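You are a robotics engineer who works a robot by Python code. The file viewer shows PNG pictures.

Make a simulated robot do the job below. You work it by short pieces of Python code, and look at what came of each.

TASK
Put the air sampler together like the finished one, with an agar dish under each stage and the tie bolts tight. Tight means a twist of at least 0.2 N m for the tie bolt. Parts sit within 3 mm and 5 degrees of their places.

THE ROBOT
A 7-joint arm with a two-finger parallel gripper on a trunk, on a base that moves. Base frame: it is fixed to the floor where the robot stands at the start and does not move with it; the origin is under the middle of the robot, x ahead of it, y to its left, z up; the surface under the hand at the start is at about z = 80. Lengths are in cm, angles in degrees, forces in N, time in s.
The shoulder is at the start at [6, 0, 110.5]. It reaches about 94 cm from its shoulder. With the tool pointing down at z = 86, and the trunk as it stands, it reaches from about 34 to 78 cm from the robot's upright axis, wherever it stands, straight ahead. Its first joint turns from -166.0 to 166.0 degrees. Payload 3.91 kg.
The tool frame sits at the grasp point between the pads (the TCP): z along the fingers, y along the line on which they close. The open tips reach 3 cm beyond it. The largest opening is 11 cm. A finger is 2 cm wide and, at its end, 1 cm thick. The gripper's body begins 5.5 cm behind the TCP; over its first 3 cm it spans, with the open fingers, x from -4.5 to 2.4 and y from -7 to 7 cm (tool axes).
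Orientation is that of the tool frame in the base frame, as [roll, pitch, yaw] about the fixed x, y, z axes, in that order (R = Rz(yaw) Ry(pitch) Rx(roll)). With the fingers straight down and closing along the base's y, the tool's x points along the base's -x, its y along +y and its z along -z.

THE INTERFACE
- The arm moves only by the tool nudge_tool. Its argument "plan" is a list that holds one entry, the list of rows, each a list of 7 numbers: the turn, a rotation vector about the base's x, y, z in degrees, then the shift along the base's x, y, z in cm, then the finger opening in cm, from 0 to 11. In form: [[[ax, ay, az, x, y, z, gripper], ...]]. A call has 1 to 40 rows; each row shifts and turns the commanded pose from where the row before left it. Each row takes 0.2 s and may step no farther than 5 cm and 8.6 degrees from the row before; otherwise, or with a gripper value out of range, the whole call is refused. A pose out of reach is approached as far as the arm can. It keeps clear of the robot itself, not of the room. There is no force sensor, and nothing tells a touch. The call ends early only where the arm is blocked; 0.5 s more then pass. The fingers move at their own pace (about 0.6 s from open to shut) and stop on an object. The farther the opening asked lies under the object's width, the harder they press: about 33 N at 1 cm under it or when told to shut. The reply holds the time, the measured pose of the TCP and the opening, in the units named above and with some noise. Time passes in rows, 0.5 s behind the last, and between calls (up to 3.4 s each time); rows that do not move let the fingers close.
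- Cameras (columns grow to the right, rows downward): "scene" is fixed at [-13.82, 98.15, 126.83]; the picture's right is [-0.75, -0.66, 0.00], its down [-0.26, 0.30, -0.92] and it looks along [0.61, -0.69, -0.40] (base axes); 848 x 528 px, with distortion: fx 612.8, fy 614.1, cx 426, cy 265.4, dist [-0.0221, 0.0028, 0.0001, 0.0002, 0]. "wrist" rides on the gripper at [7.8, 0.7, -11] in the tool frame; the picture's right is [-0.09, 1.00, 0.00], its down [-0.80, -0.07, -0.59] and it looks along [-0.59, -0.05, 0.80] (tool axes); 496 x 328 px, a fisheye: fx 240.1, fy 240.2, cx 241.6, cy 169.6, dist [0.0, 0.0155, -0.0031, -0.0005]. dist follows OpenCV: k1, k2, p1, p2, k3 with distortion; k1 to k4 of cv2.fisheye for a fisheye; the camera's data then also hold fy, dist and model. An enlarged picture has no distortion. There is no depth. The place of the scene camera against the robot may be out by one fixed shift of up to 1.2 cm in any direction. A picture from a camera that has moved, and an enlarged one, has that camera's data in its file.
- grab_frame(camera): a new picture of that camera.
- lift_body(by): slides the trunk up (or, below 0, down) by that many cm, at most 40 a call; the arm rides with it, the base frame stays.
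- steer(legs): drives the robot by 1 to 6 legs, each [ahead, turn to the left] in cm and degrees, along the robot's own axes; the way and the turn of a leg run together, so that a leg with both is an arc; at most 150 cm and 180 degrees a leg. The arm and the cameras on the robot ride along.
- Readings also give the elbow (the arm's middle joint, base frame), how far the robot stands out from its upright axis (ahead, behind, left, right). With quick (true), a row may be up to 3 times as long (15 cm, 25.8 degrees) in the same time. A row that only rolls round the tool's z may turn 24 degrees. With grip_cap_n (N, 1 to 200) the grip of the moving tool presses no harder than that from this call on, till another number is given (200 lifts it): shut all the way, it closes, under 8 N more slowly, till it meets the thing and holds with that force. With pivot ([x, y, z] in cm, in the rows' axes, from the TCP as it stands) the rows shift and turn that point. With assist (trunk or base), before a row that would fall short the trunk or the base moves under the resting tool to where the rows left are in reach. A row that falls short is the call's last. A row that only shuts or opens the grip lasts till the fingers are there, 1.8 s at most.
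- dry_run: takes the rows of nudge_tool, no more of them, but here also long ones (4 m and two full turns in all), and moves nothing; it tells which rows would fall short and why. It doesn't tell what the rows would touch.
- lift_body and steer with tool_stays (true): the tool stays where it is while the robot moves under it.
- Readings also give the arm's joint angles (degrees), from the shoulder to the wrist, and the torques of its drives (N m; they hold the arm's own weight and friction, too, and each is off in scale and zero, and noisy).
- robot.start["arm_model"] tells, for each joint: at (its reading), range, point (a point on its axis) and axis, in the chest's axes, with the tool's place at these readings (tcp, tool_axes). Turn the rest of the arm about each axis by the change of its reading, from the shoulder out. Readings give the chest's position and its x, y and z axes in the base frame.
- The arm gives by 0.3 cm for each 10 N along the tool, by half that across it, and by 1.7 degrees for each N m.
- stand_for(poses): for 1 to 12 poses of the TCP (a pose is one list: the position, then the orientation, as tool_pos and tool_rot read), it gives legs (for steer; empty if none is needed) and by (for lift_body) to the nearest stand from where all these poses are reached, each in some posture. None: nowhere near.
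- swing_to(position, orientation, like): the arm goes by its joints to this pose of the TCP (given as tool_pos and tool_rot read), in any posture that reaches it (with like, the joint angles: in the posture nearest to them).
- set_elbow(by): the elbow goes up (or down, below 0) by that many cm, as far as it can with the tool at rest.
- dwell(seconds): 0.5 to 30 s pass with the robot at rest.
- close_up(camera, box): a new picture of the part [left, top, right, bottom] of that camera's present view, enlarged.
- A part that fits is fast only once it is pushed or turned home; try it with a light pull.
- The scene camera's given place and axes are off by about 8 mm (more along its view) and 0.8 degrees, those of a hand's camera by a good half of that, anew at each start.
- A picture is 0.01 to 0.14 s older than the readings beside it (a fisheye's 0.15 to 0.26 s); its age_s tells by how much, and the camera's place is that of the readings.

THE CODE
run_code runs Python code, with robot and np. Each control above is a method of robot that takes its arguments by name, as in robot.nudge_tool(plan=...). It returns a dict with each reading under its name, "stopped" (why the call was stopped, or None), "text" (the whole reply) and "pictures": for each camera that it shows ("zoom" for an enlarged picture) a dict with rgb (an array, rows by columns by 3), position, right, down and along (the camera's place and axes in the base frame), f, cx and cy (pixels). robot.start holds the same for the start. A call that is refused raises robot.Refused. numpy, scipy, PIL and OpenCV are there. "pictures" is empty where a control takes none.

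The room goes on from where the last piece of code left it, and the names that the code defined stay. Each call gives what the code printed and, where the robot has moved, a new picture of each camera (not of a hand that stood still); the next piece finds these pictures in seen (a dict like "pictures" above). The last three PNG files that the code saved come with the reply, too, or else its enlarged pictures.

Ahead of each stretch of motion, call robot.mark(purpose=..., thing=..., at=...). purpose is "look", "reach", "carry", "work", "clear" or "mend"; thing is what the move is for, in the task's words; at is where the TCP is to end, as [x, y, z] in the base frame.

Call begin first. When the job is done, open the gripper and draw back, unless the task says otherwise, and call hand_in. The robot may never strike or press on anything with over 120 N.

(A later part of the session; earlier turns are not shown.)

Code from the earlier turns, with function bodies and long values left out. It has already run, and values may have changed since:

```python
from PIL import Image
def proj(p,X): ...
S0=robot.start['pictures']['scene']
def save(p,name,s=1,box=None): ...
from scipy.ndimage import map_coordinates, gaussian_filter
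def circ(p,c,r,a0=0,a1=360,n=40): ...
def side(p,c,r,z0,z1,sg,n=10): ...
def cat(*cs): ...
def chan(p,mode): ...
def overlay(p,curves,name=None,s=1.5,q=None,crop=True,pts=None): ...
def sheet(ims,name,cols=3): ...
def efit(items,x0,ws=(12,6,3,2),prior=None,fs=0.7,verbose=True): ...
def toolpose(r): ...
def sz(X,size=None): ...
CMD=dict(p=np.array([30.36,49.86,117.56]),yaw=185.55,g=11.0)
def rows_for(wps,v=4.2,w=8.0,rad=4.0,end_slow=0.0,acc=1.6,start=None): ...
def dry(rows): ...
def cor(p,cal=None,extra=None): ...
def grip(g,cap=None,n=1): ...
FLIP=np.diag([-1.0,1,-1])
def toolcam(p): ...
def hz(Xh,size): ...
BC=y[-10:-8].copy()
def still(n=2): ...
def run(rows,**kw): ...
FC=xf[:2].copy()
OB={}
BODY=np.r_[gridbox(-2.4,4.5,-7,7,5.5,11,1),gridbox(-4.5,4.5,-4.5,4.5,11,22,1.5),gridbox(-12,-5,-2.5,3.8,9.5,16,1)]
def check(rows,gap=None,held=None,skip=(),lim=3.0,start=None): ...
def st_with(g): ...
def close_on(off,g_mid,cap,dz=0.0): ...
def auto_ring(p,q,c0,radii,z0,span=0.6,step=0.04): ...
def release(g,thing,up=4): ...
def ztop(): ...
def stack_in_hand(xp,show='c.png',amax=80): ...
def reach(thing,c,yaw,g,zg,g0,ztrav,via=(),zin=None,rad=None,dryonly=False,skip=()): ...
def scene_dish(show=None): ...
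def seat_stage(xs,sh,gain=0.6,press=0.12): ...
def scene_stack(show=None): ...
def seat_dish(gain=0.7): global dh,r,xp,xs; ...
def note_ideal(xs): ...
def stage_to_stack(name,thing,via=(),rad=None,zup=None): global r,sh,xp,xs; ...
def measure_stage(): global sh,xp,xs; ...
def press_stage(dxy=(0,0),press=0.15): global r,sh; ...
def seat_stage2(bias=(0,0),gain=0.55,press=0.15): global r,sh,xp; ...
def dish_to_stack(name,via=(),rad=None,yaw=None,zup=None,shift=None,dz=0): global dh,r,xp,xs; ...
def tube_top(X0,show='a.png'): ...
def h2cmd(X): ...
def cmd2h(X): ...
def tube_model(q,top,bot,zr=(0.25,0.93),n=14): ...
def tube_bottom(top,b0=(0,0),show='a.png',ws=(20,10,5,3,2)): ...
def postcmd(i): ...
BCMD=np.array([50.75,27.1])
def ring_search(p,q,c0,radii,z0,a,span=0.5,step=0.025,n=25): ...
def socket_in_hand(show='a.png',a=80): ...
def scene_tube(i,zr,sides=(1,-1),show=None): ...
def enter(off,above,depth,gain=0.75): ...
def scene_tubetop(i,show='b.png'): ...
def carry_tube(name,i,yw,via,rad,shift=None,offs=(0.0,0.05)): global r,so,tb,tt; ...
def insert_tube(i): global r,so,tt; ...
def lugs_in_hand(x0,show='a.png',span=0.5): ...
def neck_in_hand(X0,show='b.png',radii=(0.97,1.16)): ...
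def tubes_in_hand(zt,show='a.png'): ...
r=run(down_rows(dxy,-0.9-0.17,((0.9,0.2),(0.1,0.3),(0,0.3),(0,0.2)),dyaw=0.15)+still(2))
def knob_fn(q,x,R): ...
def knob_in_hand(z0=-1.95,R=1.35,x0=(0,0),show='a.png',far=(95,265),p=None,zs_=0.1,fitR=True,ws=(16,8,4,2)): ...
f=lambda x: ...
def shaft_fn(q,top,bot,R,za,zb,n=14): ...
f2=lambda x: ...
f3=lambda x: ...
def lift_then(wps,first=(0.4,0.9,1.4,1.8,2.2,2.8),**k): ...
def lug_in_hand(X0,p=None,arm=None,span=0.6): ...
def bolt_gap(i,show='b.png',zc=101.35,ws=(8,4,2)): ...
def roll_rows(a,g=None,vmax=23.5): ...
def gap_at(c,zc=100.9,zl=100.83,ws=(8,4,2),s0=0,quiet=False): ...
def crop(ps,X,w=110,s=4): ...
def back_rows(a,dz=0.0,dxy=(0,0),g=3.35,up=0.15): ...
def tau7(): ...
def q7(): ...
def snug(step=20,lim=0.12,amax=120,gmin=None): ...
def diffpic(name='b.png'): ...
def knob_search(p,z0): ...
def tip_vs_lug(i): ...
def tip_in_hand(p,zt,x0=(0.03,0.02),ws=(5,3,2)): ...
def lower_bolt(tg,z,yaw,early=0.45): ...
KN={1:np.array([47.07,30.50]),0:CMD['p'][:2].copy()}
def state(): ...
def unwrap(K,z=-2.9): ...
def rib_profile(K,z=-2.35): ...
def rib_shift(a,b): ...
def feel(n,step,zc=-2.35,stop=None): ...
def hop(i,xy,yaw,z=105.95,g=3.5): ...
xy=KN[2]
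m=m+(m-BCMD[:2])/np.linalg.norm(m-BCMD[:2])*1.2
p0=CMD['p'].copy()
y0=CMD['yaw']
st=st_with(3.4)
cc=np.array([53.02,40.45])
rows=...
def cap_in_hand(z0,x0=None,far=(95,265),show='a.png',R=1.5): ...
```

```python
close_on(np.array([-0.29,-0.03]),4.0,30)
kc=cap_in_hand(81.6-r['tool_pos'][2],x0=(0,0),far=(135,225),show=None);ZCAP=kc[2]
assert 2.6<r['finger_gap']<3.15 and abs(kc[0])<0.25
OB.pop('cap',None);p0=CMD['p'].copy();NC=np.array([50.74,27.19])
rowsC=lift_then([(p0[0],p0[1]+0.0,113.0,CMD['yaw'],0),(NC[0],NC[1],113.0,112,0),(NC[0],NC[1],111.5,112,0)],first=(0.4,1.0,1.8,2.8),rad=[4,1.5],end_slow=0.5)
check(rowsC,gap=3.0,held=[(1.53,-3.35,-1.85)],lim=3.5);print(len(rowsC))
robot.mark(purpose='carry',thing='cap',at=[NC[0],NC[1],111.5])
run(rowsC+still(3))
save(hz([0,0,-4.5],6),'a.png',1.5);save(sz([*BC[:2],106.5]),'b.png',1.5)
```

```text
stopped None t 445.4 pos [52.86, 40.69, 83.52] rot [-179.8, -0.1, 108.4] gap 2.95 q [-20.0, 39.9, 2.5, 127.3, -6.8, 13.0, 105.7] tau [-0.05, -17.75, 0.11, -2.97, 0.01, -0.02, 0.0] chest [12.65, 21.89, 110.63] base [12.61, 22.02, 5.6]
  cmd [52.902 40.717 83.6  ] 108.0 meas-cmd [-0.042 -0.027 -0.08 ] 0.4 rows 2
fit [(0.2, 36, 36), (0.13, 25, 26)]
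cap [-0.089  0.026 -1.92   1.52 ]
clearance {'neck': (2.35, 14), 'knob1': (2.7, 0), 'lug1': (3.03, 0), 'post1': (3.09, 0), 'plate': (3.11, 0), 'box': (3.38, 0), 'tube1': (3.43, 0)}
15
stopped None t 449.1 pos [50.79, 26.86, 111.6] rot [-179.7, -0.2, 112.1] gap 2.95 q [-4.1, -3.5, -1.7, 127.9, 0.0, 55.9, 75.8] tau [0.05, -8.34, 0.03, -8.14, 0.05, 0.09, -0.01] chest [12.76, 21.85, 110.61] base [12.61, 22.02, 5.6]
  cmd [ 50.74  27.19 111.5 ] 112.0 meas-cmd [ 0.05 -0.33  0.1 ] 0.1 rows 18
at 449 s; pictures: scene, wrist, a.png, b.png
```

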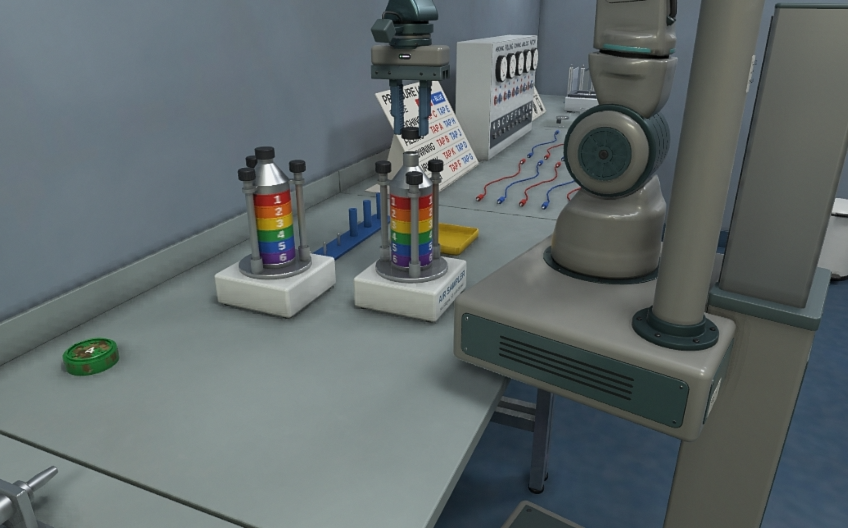

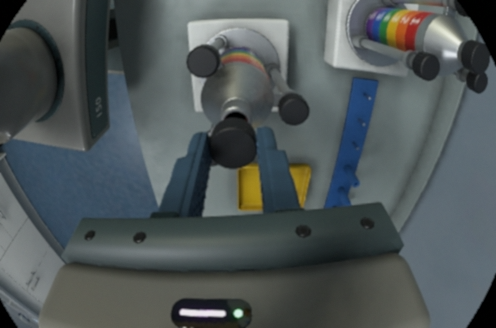

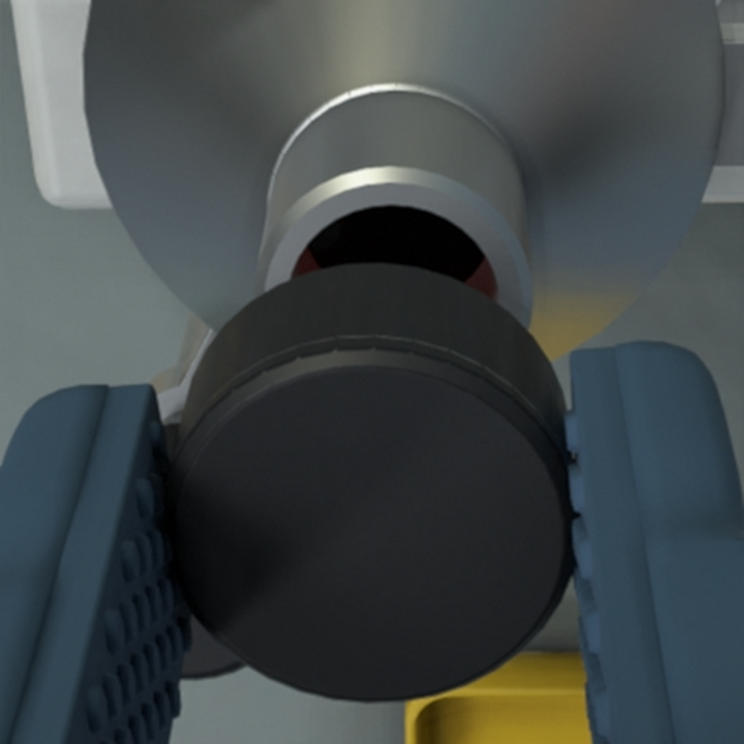

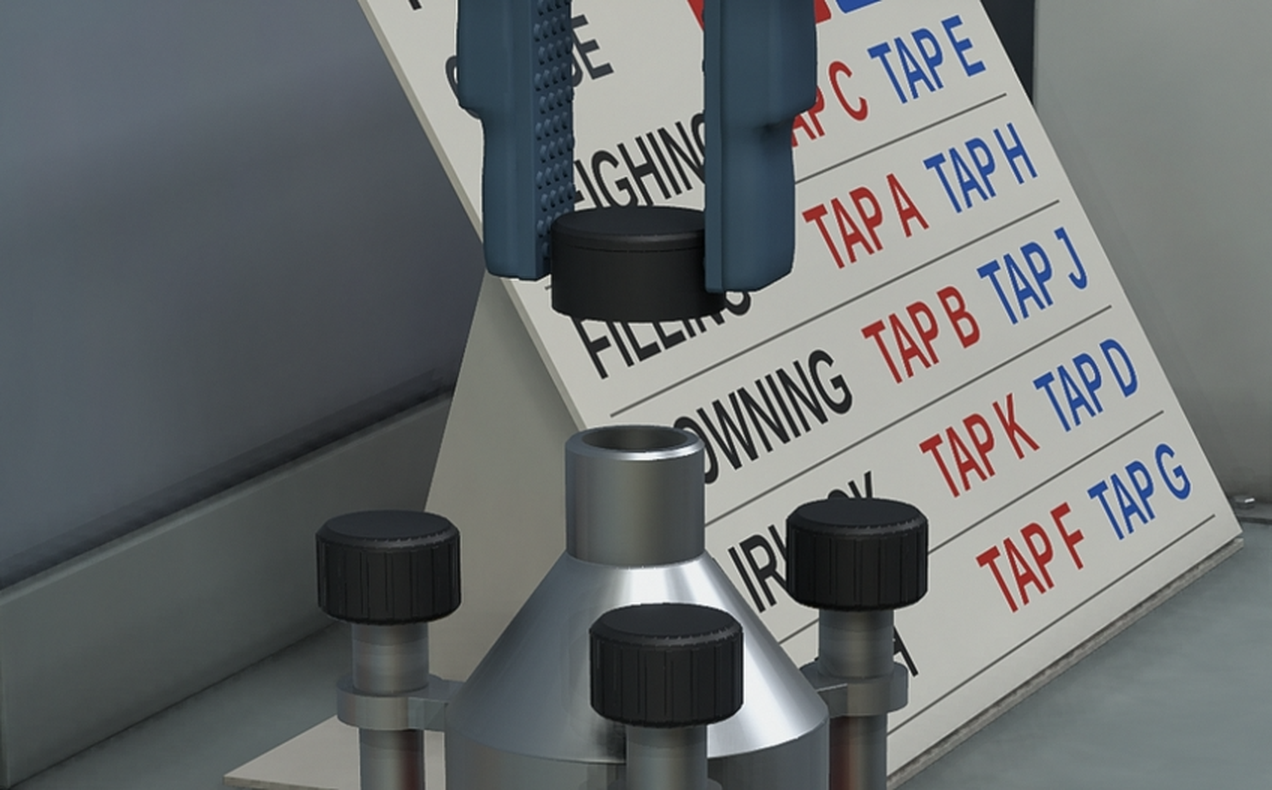

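```python
def scene_cap(zb0,show='b.png',neck=True):
    c=np.array(BC[:2]);ps=sz([*c,106.5]);qs=cor(ps);u=qs['right'][:2]/np.linalg.norm(qs['right'][:2])
    def f(x):
        a=c+u*x[0];b=c+u*x[2]
        o=[side(qs,a,x[4],104.0,104.5,1,6),side(qs,a,x[4],104.0,104.5,-1,6),circ(qs,[*b,x[3]],1.52,-70,70,24),side(qs,b,1.52,x[3]+0.05,x[3]+0.35,1,4),side(qs,b,1.52,x[3]+0.05,x[3]+0.35,-1,4)]
        if neck: o+=[circ(qs,[*a,x[1]],0.943,-60,60,14),circ(qs,[*a,x[1]],1.141,130,230,14)]
        return o
    x=efit([(ps,lambda x,j=j:(qs,)+f(x)[j],'rgb') for j in range(7 if neck else 5)],[0,105.75,0,zb0,1.24],ws=(8,4,2),prior=lambda x:[(x[1]-105.75)])
    print('neck side %.3f top %.3f | cap side %.3f bottom %.3f | neck R %.3f'%tuple(x));overlay(ps,f(x),show,s=2.5);return x,u
xs,u=scene_cap(108.2)
kc=cap_in_hand(ZCAP,x0=(-0.09,0.02),far=(135,225),show=None)
zb=kc[2]-1.47;above=xs[3]-xs[1];ZN=zb-above;print('above',above,'ZN',ZN,105.75-r['tool_pos'][2])
p=hz([0,0,ZN],4);q=toolcam(p)
f=lambda x:[circ(q,[x[0],x[1],ZN],0.943,-65,65,24),circ(q,[x[0],x[1],ZN],1.141,-75,75,24)]
c0=ring_search(p,q,[0,0,ZN],[0.943,1.141],ZN,65,span=0.5,step=0.025)
xn=efit([(p,lambda x,j=j:(q,)+f(x)[j],'rgb') for j in (0,1)],c0,ws=(4,3,2));overlay(p,f(xn),'a.png',q=q,s=2)
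Rm=toolpose(r)[1]@FLIP;dw=(Rm@np.array([xn[0]-kc[0],xn[1]-kc[1],-above]))[:2]
print('neck',xn,'off',xn-kc[:2],'world',dw,'along scene right',dw@u,'scene says',xs[0]-xs[2])
```

```text
fit [(0.04, 6, 6), (0.07, 6, 6), (0.15, 23, 24), (1.52, 2, 4), (0.17, 4, 4), (1.12, 5, 14), (0.08, 13, 14)]
neck side -0.050 top 105.737 | cap side 0.039 bottom 108.099 | neck R 1.237
fit [(0.11, 32, 36), (0.31, 25, 26)]
cap [-0.078  0.024 -1.917  1.53 ]
above 2.3618435104438618 ZN -5.7485606248676016 -5.849999999999994
fit [(0.2, 24, 24), (0.23, 23, 24)]
neck [-0.125  0.124] off [-0.048  0.1  ] world [0.06  0.085] along scene right -0.10065756030621872 scene says -0.08881687858296305
at 449 s; pictures: b.png, a.png
```

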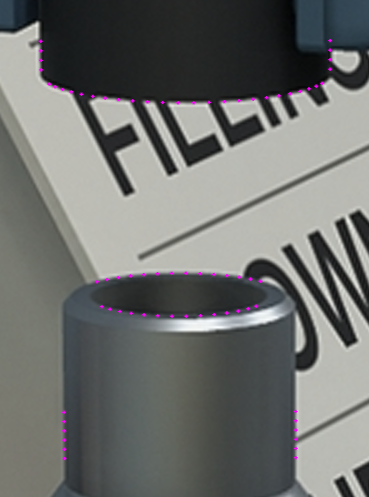

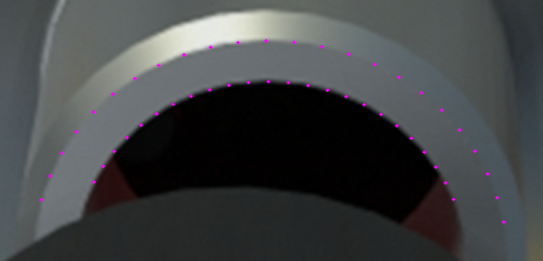

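```python
robot.mark(purpose='carry',thing='cap',at=[50.79,27.23,108.85])
dxy=np.array([0.05,0.04])
run([[0,0,0,dxy[0]*0.8,dxy[1]*0.8,-0.7,None],[0,0,0,dxy[0]*0.2,dxy[1]*0.2,-0.8,None],[0,0,0,0,0,-0.6,None],[0,0,0,0,0,-0.3,None],[0,0,0,0,0,-0.25,None]]+still(2))
xs,u=scene_cap(105.4,neck=False);kc=cap_in_hand(ZCAP,x0=(-0.09,0.02),far=(135,225),show=None);save(hz([0,0,-3.5],6),'a.png')
```

```text
stopped None t 450.6 pos [50.63, 27.07, 108.88] rot [-179.7, -0.1, 112.1] gap 2.95 q [-4.2, -1.0, -1.6, 130.6, 0.1, 50.8, 76.0] tau [0.16, -8.44, 0.07, -7.34, 0.11, 0.05, -0.05] chest [12.76, 21.85, 110.61] base [12.61, 22.02, 5.6]
  cmd [ 50.79  27.23 108.85] 112.0 meas-cmd [-0.16 -0.16  0.03] 0.1 rows 7
fit [(0.01, 6, 6), (0.03, 6, 6), (0.05, 23, 24), (0.96, 3, 4), (0.39, 4, 4)]
neck side -0.051 top 105.750 | cap side -0.068 bottom 105.292 | neck R 1.237
fit [(0.16, 33, 36), (0.18, 26, 26)]
cap [-0.074  0.021 -1.919  1.53 ]
at 451 s; pictures: scene, wrist, b.png, a.png
```

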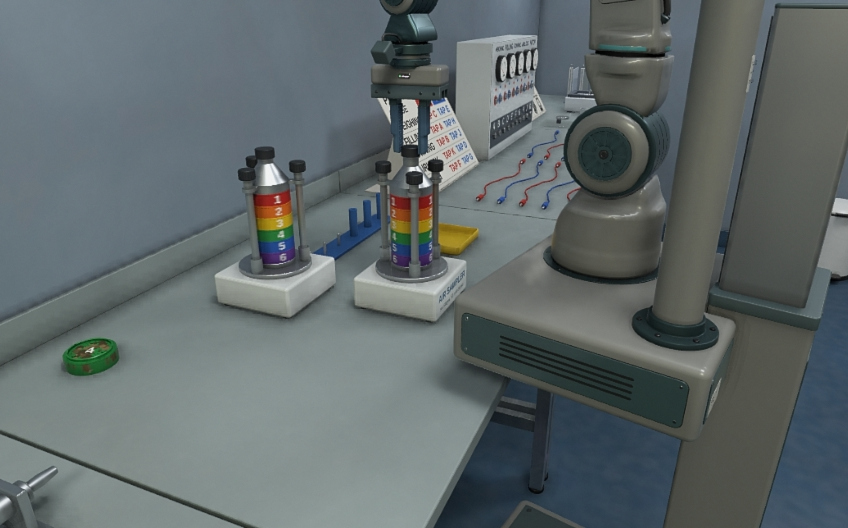

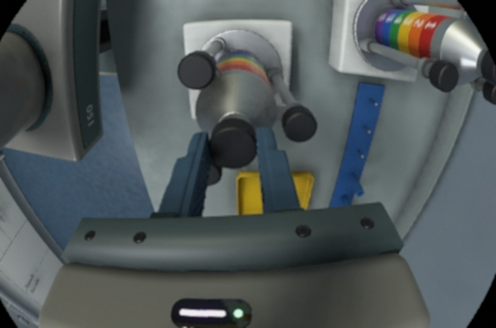

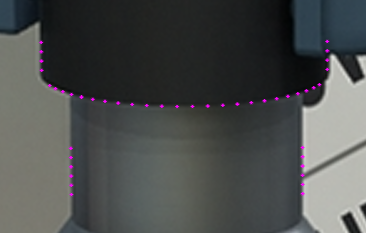

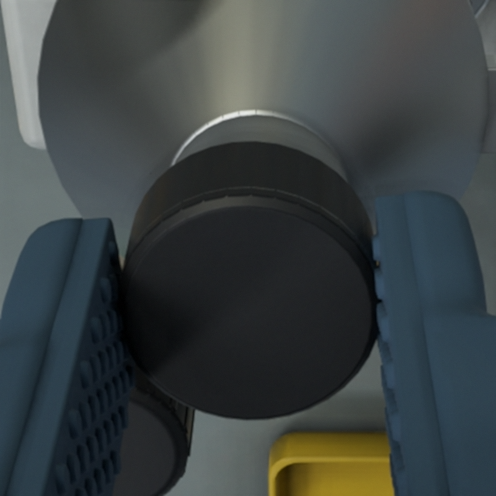

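```python
robot.mark(purpose='work',thing='cap',at=[50.81,27.2,107.75])
run([[0,0,0,0.01,-0.015,-0.25,None]]*2+[[0,0,0,0,0,-0.2,None]]*3+still(1))
def cap_vs_cone(c,zb0=104.62,zk=103.82):
    c=np.array(c[:2]);ps=sz([*c,104.5]);qs=cor(ps);u=qs['right'][:2]/np.linalg.norm(qs['right'][:2])
    def f(x):
        a=c+u*x[0];b=c+u*x[2]
        return [side(qs,a,1.24,104.0,104.4,1,6),side(qs,a,1.24,104.0,104.4,-1,6),circ(qs,[*a,x[1]],1.24,-60,60,20),circ(qs,[*b,x[3]],1.52,-70,70,24),side(qs,b,1.52,x[3]+0.05,x[3]+0.35,1,4),side(qs,b,1.52,x[3]+0.05,x[3]+0.35,-1,4)]
    x=efit([(ps,lambda x,j=j:(qs,)+f(x)[j],'rgb') for j in range(6)],[-0.03,zk,-0.03,zb0],ws=(8,4,2),verbose=False)
    print('neck side %.3f foot %.3f | cap side %.3f bottom %.3f | cap over foot %.3f'%(*x,x[3]-x[1]));return x,overlay(ps,f(x),s=2.5)
x1,i1=cap_vs_cone(BC);x2,i2=cap_vs_cone(FC);sheet([i1,i2],'b.png')
kc=cap_in_hand(ZCAP,x0=(-0.09,0.02),far=(135,225),show=None)
```

```text
stopped None t 452.0 pos [50.73, 26.99, 108.05] rot [-179.7, -0.1, 112.1] gap 2.95 q [-4.1, -0.1, -1.6, 131.2, 0.1, 49.3, 75.9] tau [-0.14, -5.68, 0.24, -5.54, 0.01, -0.44, 0.0] chest [12.72, 21.85, 110.62] base [12.61, 22.02, 5.6]
  cmd [ 50.81  27.2  107.75] 112.0 meas-cmd [-0.08 -0.21  0.3 ] 0.1 rows 6
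neck side -0.049 foot 103.727 | cap side -0.061 bottom 104.552 | cap over foot 0.825
neck side -0.002 foot 103.801 | cap side 0.015 bottom 104.645 | cap over foot 0.844
fit [(0.16, 34, 36), (0.25, 23, 26)]
cap [-0.074  0.023 -1.92   1.531]
at 452 s; pictures: scene, wrist, b.png
```

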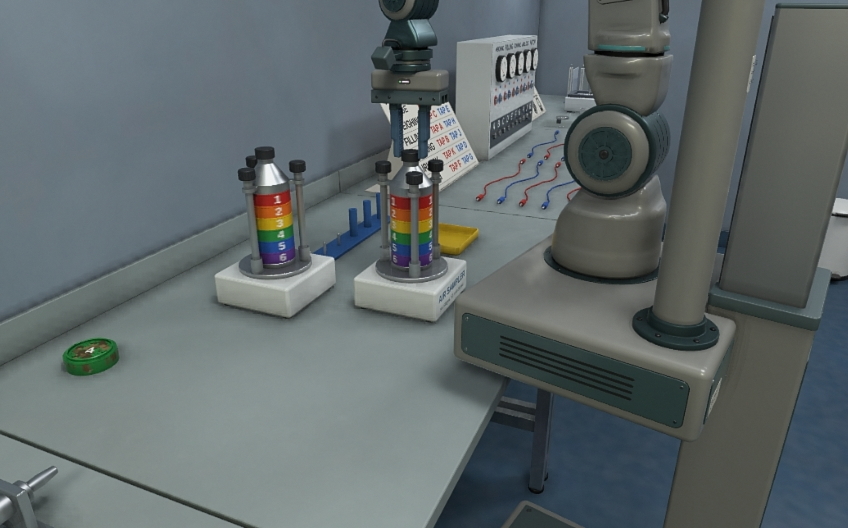

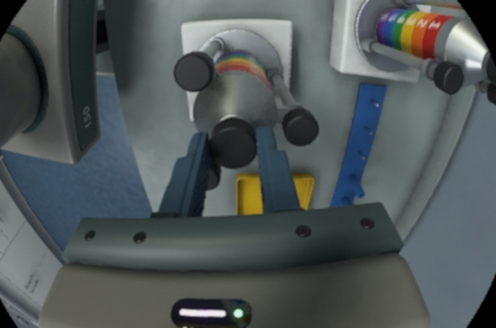

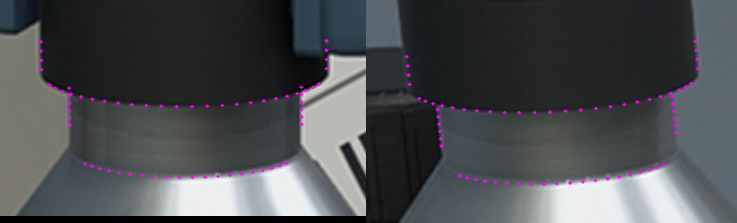

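```python
run([[0,0,0,0,0,0.25,None]]*2+still(1))
x1,i1=cap_vs_cone(BC);kc=cap_in_hand(ZCAP,x0=(-0.09,0.02),far=(135,225),show=None);Image.fromarray(i1).save('b.png')
```

```text
stopped None t 452.6 pos [50.73, 26.99, 108.05] rot [-179.6, -0.2, 112.2] gap 2.95 q [-4.1, -0.2, -1.7, 131.2, 0.1, 49.4, 75.8] tau [1.05, -9.93, -0.63, -9.22, -0.3, -0.28, -0.05] chest [12.76, 21.87, 110.58] base [12.61, 22.02, 5.6]
  cmd [ 50.81  27.2  108.25] 112.0 meas-cmd [-0.08 -0.21 -0.2 ] 0.2 rows 3
neck side -0.050 foot 103.727 | cap side -0.061 bottom 104.555 | cap over foot 0.828
fit [(0.15, 35, 36), (0.4, 21, 26)]
cap [-0.075  0.022 -1.919  1.531]
at 453 s; pictures: scene, wrist, b.png
```

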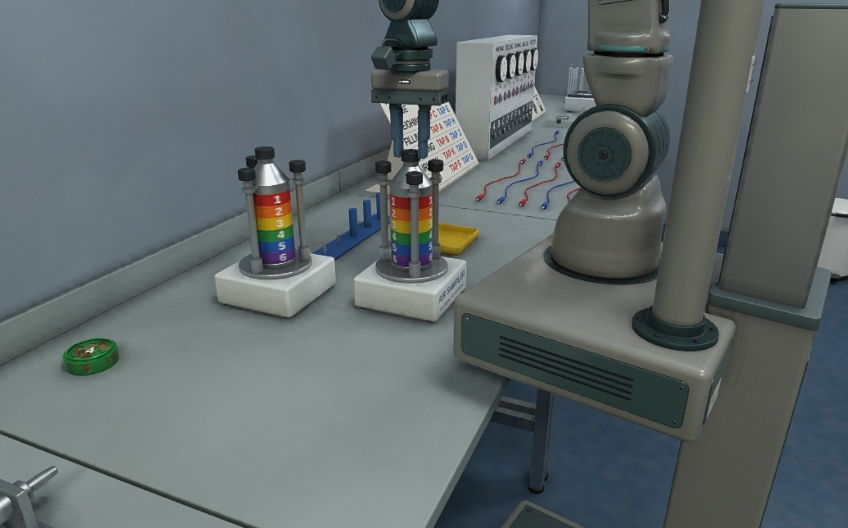

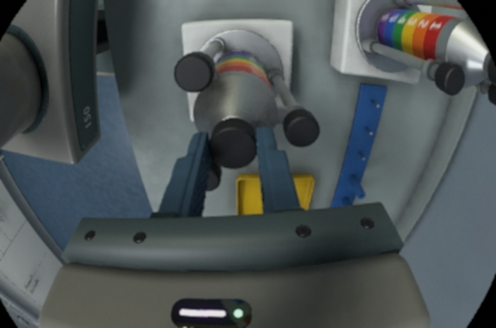

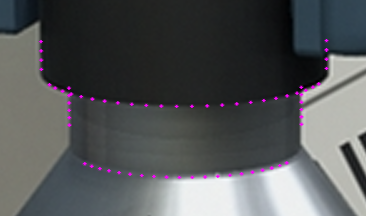

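```python
p0=CMD['p'].copy()
robot.mark(purpose='clear',thing='cap',at=[p0[0]-1,p0[1],121.0])
grip(4.4)
rows=rows_for([(p0[0],p0[1],114.0,112,6.0),(p0[0]-1,p0[1],121.0,112,8.0)],rad=[2.0]);run(rows+still(2))
x1,i1=cap_vs_cone(BC);state()
a=sz([*BC[:2],93.5],19);b=sz([*FC[:2],93.5],19);sheet([a['rgb'][:,200:650],b['rgb'][:,200:650]],'a0.png')
save(np.array(Image.open('a0.png')),'a.png',1.7)
S=robot.grab_frame(camera='scene')['pictures']['scene'];sheet([S0['rgb'],S['rgb']],'b.png',cols=1)
save(hz([0,0,-20],16),'c.png',1.5)
```

```text
stopped None t 453.2 pos [50.88, 26.92, 108.13] rot [-179.7, -0.2, 112.1] gap 4.37 q [-4.0, -0.3, -1.7, 130.9, 0.1, 49.7, 75.7] tau [0.14, -8.44, 0.15, -7.6, 0.01, 0.14, -0.02] chest [12.76, 21.86, 110.62] base [12.61, 22.02, 5.6]
  cmd [ 50.81  27.2  108.25] 112.0 meas-cmd [ 0.07 -0.28 -0.12] 0.1 rows 1
stopped None t 455.4 pos [49.61, 27.02, 120.99] rot [-180.0, -0.1, 112.2] gap 8.06 q [-4.0, -10.3, -1.0, 118.3, -0.1, 72.1, 76.5] tau [-0.08, -6.01, 0.02, -8.39, 0.06, 0.02, -0.03] chest [12.75, 21.85, 110.61] base [12.61, 22.02, 5.6]
  cmd [ 49.81  27.2  121.  ] 112.0 meas-cmd [-0.2  -0.18 -0.01] 0.2 rows 8
neck side -0.048 foot 103.729 | cap side -0.054 bottom 104.552 | cap over foot 0.823
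lug tops [np.float64(100.775), np.float64(100.769), np.float64(100.774)] knob bottoms [np.float64(102.192), np.float64(102.189), np.float64(102.187)] tau7 -0.03
at 455 s; pictures: scene, wrist, a.png, b.png, c.png
```

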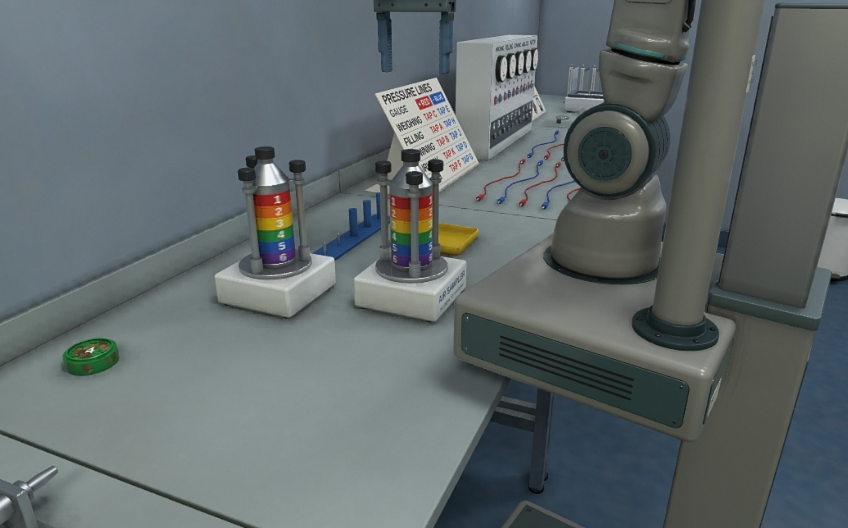

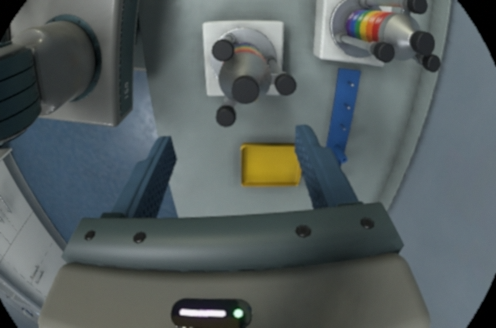

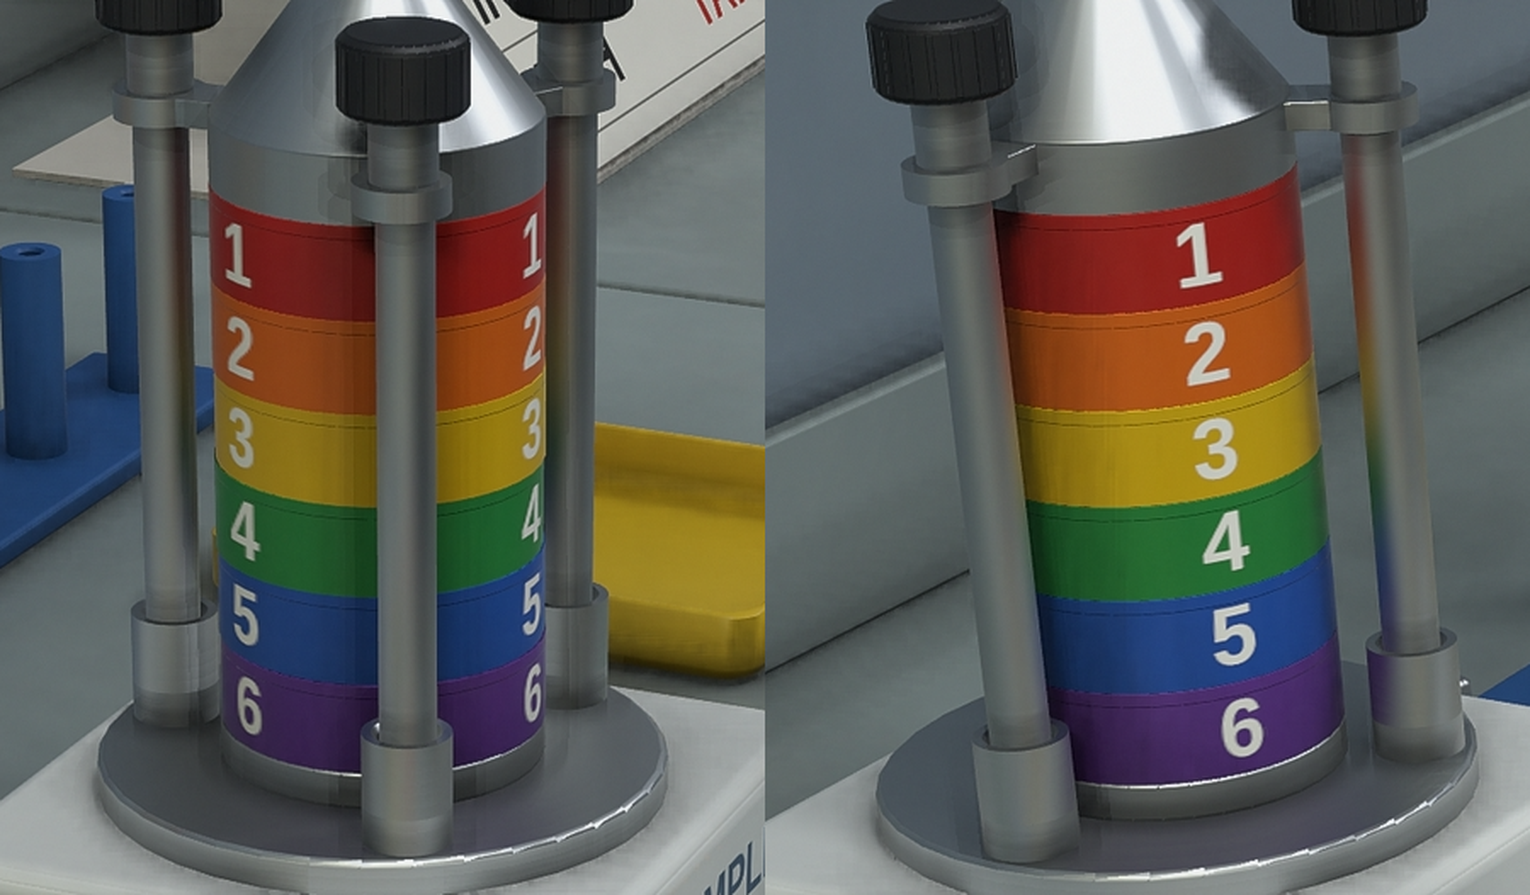

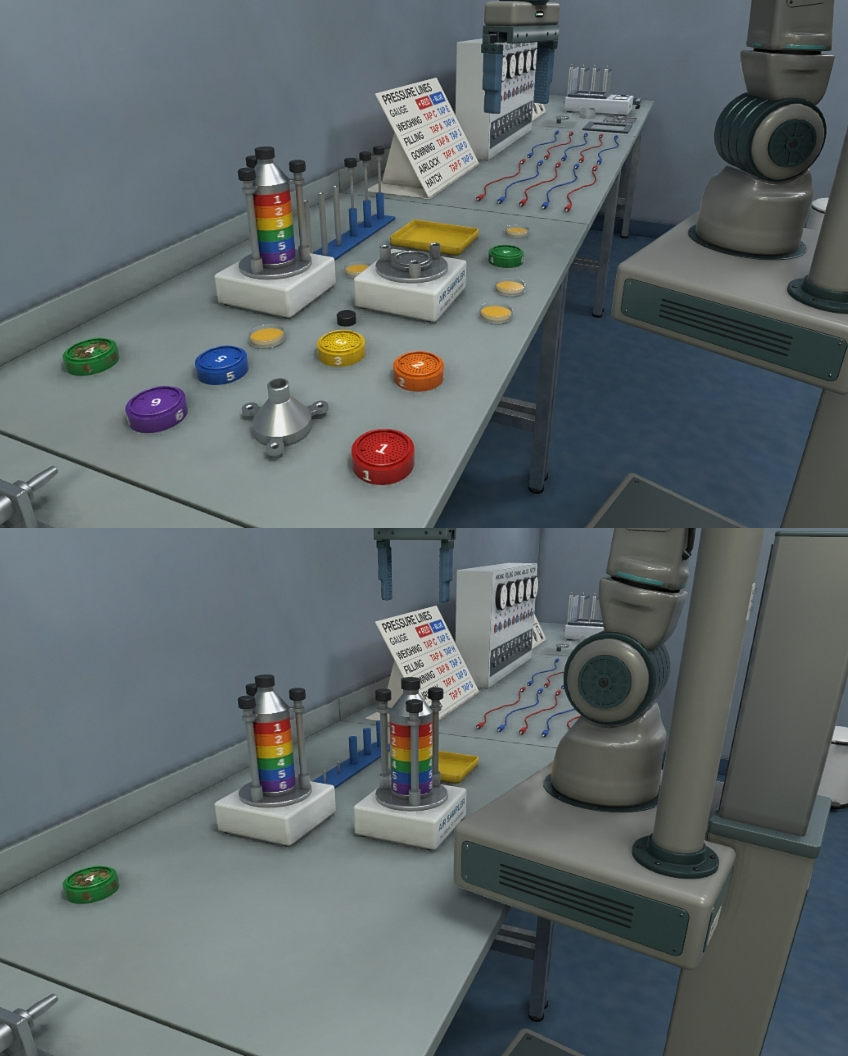

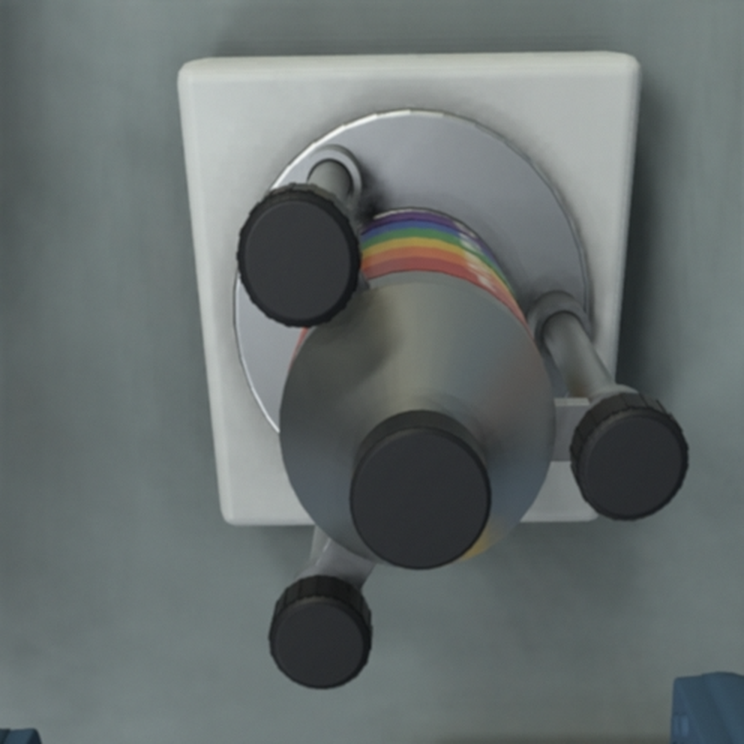

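Request:
hand_in()

```text
Handed in.
```

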